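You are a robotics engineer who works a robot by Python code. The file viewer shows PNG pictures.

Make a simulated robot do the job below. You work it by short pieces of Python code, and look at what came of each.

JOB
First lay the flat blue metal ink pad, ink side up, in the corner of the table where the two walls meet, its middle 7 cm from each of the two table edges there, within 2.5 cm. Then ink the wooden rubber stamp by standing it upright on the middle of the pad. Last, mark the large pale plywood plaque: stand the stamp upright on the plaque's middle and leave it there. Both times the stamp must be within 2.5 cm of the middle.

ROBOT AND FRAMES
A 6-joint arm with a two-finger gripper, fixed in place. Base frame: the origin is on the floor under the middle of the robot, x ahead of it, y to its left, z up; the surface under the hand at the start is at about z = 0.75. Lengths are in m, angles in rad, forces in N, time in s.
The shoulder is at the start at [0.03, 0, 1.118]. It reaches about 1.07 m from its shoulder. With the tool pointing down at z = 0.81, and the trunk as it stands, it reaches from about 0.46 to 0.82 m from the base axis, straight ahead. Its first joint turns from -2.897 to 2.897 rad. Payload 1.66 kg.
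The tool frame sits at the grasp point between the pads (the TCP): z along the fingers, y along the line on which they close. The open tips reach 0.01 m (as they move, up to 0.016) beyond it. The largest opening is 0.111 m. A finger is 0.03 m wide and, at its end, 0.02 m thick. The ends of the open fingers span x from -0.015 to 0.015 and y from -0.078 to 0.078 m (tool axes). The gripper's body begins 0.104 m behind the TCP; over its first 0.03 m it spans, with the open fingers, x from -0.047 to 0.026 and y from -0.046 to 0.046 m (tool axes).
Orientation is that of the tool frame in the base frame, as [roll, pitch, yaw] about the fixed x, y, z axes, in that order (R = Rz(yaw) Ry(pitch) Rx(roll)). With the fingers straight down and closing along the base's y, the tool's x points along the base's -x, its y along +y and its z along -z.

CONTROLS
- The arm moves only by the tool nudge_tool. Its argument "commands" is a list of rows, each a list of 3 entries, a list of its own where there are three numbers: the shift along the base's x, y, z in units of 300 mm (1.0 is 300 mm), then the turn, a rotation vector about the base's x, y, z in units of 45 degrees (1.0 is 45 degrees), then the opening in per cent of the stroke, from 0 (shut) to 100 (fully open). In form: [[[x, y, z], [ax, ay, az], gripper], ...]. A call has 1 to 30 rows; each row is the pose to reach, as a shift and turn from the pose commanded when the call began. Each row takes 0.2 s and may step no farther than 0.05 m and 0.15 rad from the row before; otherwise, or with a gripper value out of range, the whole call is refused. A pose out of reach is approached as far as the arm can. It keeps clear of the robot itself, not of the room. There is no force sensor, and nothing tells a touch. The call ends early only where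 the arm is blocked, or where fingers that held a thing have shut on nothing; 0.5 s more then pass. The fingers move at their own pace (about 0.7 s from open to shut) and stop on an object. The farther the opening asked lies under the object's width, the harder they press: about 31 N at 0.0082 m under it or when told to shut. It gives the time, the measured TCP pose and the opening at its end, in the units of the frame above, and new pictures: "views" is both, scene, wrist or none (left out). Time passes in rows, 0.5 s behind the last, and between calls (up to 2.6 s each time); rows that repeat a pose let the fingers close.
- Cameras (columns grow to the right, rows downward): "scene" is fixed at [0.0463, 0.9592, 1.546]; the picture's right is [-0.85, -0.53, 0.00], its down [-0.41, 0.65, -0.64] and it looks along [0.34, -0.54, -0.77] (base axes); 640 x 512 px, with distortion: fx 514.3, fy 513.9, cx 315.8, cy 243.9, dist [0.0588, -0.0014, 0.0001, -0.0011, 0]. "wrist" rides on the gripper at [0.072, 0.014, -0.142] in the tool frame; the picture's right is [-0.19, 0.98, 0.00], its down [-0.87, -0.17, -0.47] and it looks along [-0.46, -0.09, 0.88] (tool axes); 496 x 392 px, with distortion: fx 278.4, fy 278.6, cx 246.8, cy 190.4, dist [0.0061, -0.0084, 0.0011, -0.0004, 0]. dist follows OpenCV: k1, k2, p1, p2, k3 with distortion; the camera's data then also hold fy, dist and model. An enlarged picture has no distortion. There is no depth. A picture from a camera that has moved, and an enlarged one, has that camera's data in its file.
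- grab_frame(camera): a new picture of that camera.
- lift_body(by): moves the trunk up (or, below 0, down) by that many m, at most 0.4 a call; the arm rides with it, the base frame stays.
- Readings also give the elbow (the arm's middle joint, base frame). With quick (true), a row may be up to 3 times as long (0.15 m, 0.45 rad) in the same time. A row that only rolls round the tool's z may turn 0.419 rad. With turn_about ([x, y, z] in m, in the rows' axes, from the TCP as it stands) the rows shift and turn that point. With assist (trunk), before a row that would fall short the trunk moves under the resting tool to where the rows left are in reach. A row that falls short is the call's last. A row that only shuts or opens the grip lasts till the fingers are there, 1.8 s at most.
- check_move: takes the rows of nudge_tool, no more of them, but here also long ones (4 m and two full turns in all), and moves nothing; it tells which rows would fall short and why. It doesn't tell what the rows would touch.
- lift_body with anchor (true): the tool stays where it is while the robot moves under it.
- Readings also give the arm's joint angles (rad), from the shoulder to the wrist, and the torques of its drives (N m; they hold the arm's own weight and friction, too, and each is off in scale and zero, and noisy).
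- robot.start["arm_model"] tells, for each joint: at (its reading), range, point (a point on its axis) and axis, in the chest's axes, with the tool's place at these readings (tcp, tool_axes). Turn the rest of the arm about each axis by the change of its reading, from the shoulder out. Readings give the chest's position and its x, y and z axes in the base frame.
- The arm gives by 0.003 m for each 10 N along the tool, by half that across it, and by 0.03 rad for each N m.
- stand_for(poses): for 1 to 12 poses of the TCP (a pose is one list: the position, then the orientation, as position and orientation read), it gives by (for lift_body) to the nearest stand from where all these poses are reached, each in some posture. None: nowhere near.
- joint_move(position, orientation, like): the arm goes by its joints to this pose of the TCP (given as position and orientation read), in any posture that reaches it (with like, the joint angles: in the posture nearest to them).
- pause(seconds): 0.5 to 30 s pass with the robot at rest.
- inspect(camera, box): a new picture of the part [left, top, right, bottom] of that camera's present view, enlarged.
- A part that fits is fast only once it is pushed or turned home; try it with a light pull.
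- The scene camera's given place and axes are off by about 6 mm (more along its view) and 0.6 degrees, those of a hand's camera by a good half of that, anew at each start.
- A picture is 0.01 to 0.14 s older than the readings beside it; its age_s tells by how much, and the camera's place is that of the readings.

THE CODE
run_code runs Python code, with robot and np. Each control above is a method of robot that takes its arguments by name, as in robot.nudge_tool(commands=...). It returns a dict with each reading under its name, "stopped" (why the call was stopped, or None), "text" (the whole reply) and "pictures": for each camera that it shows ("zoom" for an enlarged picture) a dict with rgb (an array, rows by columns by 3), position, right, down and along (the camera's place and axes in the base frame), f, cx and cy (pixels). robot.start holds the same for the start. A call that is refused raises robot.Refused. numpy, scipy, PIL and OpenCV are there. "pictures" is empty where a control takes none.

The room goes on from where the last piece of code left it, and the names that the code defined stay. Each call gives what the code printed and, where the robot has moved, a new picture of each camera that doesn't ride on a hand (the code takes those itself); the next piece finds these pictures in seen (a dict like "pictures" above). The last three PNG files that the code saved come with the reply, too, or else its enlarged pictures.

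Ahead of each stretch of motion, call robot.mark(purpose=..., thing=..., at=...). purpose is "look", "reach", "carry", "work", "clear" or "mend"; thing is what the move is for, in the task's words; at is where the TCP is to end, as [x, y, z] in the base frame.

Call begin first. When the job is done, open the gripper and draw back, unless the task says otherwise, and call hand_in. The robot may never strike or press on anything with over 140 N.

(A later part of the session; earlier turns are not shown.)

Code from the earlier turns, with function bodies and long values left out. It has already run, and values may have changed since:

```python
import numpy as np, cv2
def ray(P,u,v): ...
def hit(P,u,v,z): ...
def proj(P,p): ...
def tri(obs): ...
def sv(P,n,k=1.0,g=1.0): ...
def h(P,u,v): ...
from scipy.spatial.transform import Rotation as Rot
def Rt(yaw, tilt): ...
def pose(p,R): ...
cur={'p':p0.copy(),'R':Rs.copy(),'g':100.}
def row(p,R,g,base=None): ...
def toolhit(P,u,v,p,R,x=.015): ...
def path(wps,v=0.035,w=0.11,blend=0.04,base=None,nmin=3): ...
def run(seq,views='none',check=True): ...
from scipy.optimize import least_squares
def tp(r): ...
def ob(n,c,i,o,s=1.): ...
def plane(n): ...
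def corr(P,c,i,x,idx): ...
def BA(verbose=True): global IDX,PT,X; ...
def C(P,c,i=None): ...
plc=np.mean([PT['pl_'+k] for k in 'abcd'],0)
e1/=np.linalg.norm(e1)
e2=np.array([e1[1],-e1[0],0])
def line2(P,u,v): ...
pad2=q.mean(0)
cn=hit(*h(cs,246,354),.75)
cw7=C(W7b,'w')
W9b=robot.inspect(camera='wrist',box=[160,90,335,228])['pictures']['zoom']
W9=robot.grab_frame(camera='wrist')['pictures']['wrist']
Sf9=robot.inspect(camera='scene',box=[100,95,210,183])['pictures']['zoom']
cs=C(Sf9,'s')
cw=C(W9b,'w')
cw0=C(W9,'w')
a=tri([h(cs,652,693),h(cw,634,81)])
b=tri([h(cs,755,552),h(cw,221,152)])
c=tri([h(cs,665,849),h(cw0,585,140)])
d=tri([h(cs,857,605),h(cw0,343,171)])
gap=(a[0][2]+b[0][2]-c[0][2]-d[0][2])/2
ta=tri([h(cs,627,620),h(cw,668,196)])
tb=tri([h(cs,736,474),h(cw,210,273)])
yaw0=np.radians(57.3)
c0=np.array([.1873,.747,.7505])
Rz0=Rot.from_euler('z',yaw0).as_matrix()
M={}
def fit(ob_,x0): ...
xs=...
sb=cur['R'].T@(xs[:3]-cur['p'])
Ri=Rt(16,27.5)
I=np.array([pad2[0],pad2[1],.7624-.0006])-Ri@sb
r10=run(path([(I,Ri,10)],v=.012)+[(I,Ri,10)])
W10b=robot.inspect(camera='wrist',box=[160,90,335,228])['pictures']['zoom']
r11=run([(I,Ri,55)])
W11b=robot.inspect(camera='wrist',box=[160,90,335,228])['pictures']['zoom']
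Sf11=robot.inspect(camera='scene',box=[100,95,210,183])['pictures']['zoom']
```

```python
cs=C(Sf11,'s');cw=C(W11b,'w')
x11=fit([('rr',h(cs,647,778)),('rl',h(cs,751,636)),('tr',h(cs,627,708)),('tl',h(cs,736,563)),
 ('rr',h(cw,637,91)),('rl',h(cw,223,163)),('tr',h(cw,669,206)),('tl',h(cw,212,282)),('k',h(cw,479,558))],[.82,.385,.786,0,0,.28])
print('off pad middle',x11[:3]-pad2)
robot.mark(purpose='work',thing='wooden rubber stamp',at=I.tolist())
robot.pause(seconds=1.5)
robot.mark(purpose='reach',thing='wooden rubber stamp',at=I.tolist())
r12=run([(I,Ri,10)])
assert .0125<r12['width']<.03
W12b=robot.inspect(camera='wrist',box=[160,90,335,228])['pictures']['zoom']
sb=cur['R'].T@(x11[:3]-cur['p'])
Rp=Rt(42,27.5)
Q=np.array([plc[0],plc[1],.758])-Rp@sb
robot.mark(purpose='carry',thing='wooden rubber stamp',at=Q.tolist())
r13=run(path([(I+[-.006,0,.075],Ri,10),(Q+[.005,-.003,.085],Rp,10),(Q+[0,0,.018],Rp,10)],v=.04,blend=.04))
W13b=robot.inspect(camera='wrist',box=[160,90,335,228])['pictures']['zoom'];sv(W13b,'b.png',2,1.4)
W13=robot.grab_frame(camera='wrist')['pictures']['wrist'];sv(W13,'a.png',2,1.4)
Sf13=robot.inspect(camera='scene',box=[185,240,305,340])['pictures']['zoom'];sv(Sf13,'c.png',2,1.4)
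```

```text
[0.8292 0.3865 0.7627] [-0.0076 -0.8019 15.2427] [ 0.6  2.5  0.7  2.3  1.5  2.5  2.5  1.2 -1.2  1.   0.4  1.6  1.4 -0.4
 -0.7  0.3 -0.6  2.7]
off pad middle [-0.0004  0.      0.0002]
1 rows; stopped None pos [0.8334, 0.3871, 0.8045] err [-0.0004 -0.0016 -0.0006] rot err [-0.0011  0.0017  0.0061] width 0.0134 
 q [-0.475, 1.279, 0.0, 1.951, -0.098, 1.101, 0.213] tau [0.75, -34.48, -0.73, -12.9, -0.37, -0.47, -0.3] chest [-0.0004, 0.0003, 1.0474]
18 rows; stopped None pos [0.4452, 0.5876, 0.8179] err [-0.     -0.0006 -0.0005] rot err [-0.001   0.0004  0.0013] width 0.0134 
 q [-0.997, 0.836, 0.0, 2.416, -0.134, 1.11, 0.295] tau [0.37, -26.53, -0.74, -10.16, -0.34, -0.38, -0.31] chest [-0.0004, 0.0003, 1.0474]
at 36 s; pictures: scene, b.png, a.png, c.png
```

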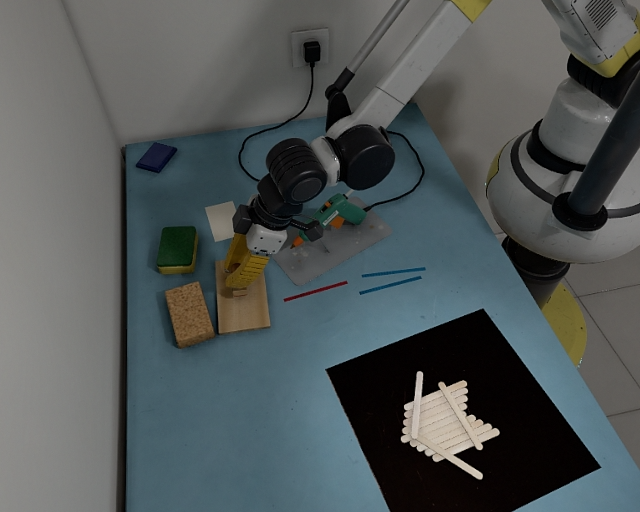

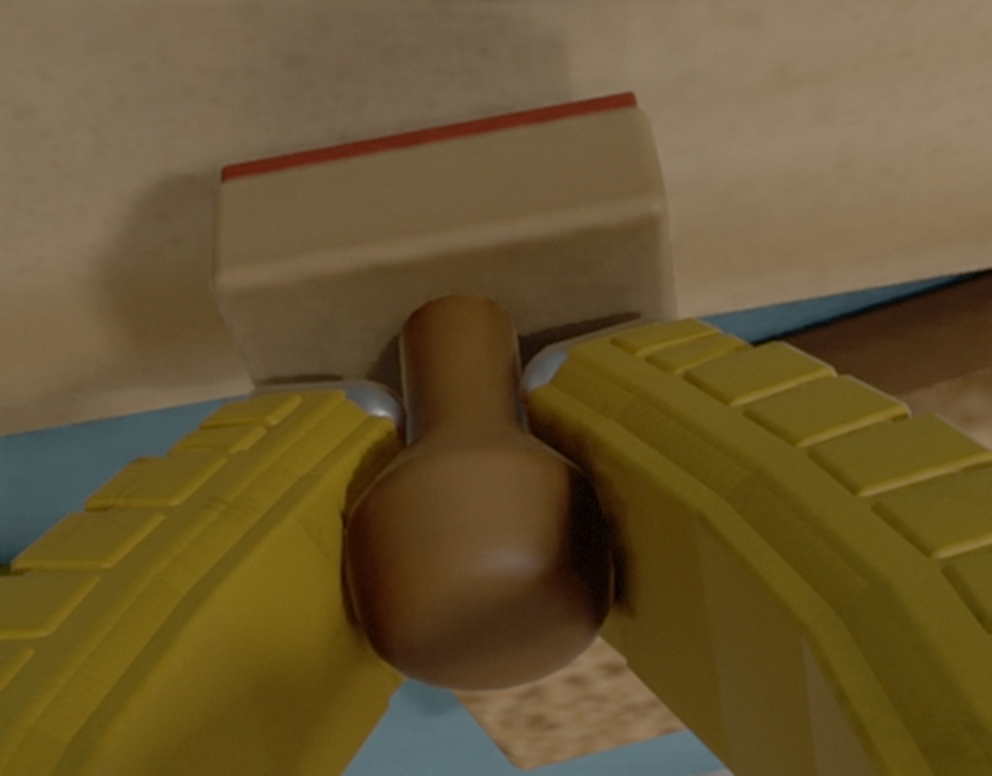

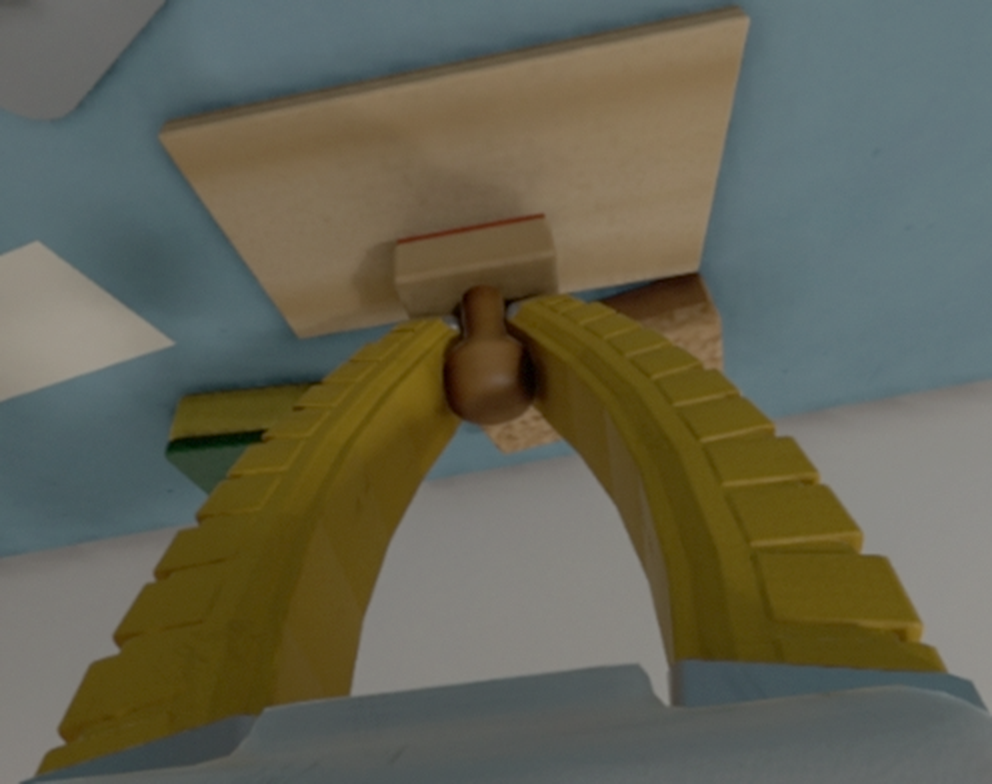

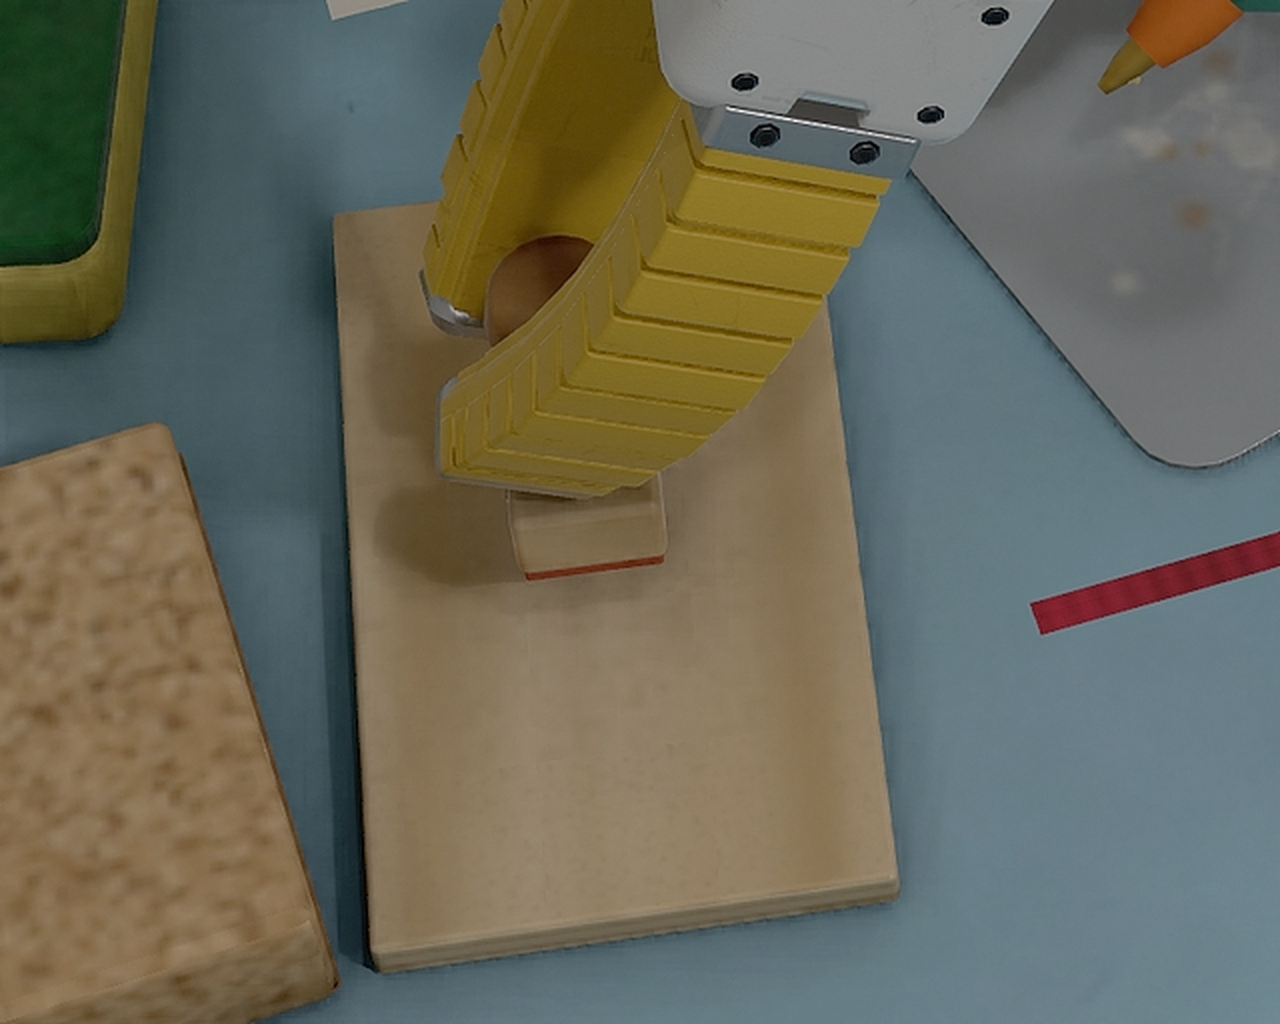

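```python
Q[2]=.801
robot.mark(purpose='carry',thing='wooden rubber stamp',at=Q.tolist())
r14=run(path([(Q,Rp,10)],v=.012)+[(Q,Rp,10)])
W14b=robot.inspect(camera='wrist',box=[160,90,335,228])['pictures']['zoom']
E=Q-Rp[:,2]*.07+[0,0,.11]
robot.mark(purpose='clear',thing='wooden rubber stamp',at=E.tolist())
r15=run([(Q,Rp,60)]+path([(Q-Rp[:,2]*.05,Rp,75),(E,Rp,100)],base={'p':Q,'R':Rp,'g':60},v=.035))
W15=robot.grab_frame(camera='wrist')['pictures']['wrist'];sv(W15,'a.png',2,1.4)
Sf15=robot.inspect(camera='scene',box=[205,248,280,340])['pictures']['zoom'];sv(Sf15,'b.png',2,1.4)
Sf16=robot.inspect(camera='scene',box=[105,115,212,201])['pictures']['zoom'];sv(Sf16,'c.png',2,1.6)
```

```text
6 rows; stopped None pos [0.4464, 0.5871, 0.8005] err [ 0.0012 -0.0011 -0.0005] rot err [-0.0003  0.0011  0.0018] width 0.0134 
 q [-0.997, 0.871, 0.0, 2.445, -0.134, 1.112, 0.295] tau [0.66, -26.91, -0.7, -9.77, -0.38, -0.35, -0.31] chest [-0.0004, 0.0003, 1.0474]
10 rows; stopped None pos [0.4212, 0.5662, 0.9747] err [ 0.     -0.0004  0.0016] rot err [-0.003  -0.0014 -0.0001] width 0.1108 
 q [-1.014, 0.506, 0.0, 2.114, -0.145, 1.114, 0.314] tau [0.38, -23.51, -0.72, -11.73, -0.48, -0.5, -0.26] chest [-0.0004, 0.0003, 1.0474]
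at 41 s; pictures: scene, a.png, b.png, c.png
```

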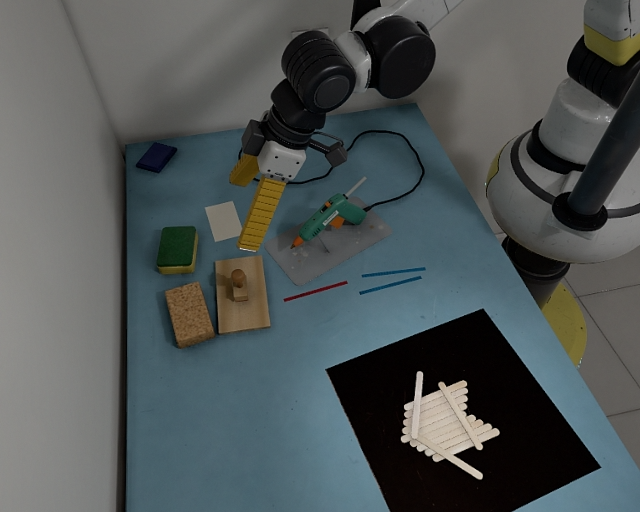

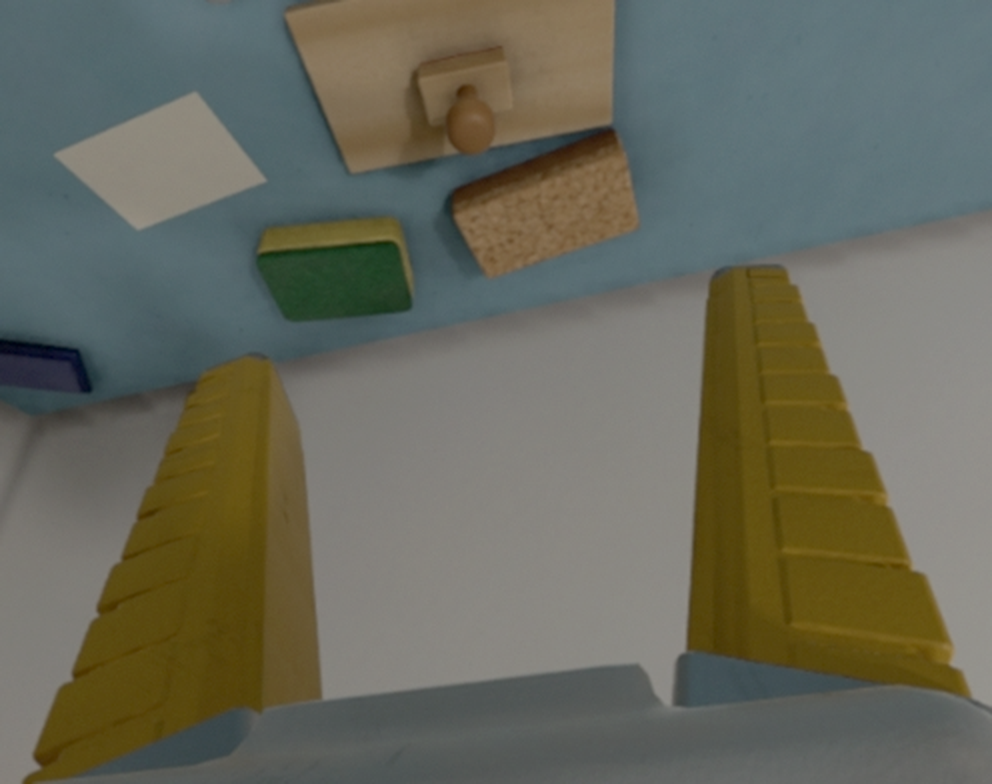

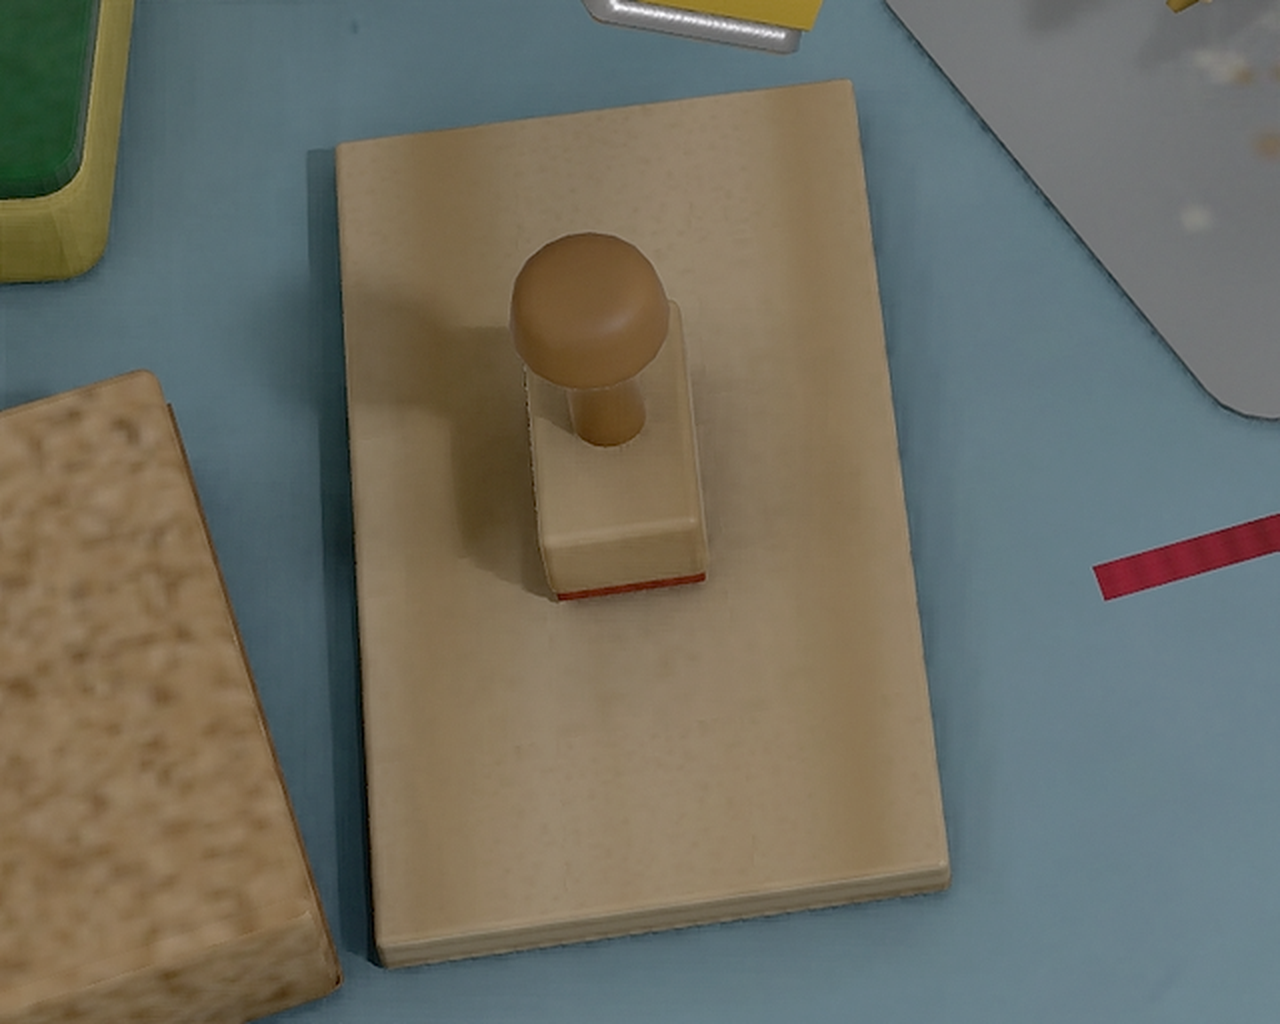

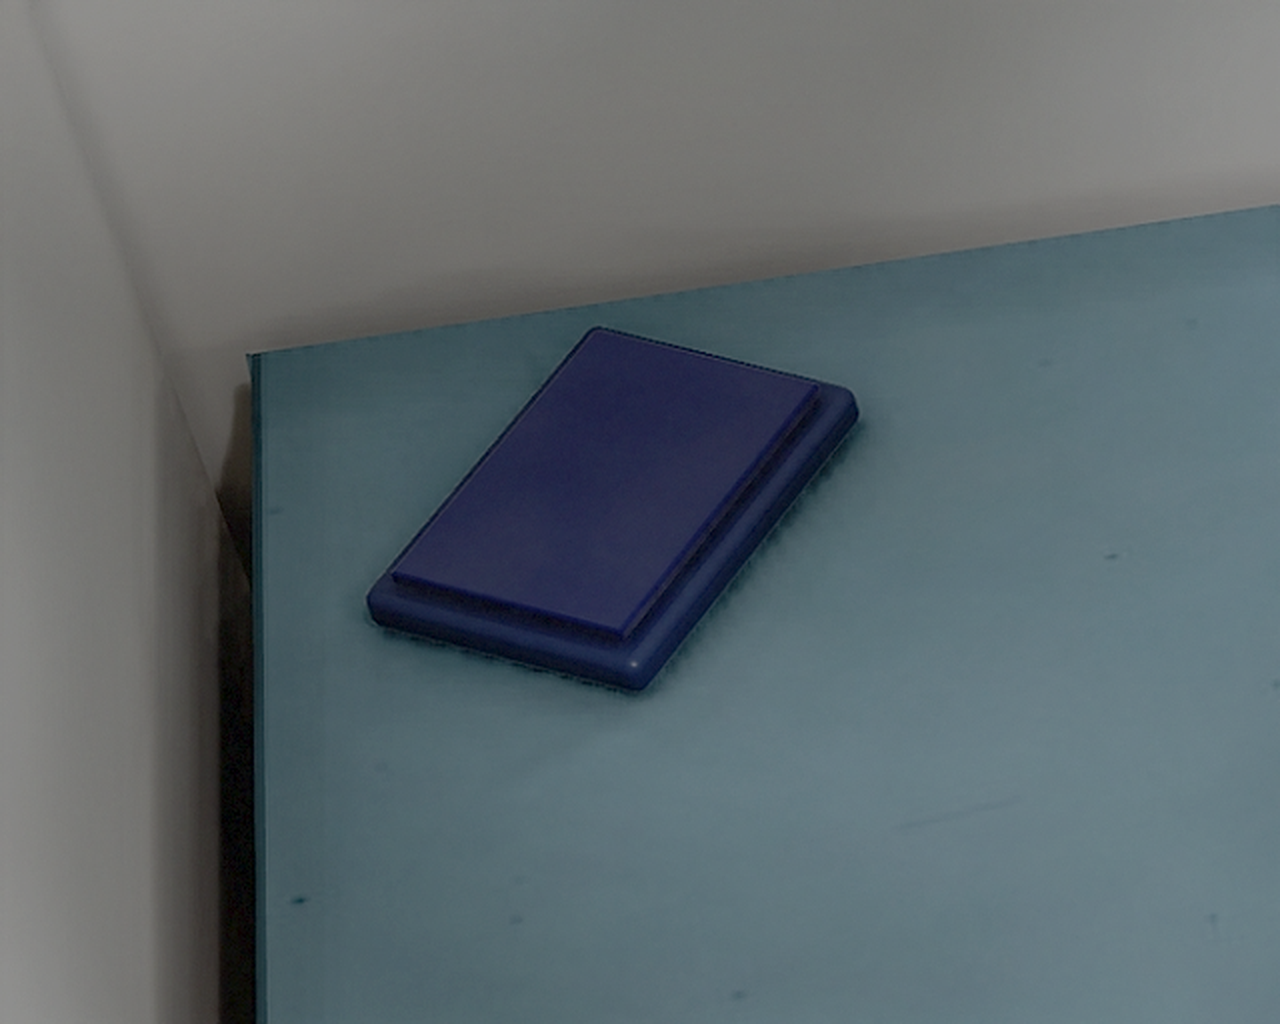

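```python
cs=C(Sf15,'s')
a=hit(*h(cs,559,601),.7573);b=hit(*h(cs,705,581),.7573);d=(a-b)/np.linalg.norm(a-b)
m=(a+b)/2+np.array([d[1],-d[0],0])*.0218
pc=np.mean([hit(*h(cs,*uv),.7573) for uv in [(337,145),(852,80),(950,866),(376,945)]],0)
print('stamp off plaque middle',m-pc)
cs=C(Sf16,'s');q=np.mean([hit(*h(cs,*uv),.7625) for uv in [(597,329),(821,383),(624,633),(391,574)]],0)
print('pad from edges',(q-cn)@e1,(q-cn)@e2)
```

```text
stamp off plaque middle [ 0.0016 -0.0005  0.    ]
pad from edges 0.07129231230570846 0.06931176809017872
at 41 s; pictures: none, as the robot has not moved
```

Request:
hand_in()

```text
Handed in.
```

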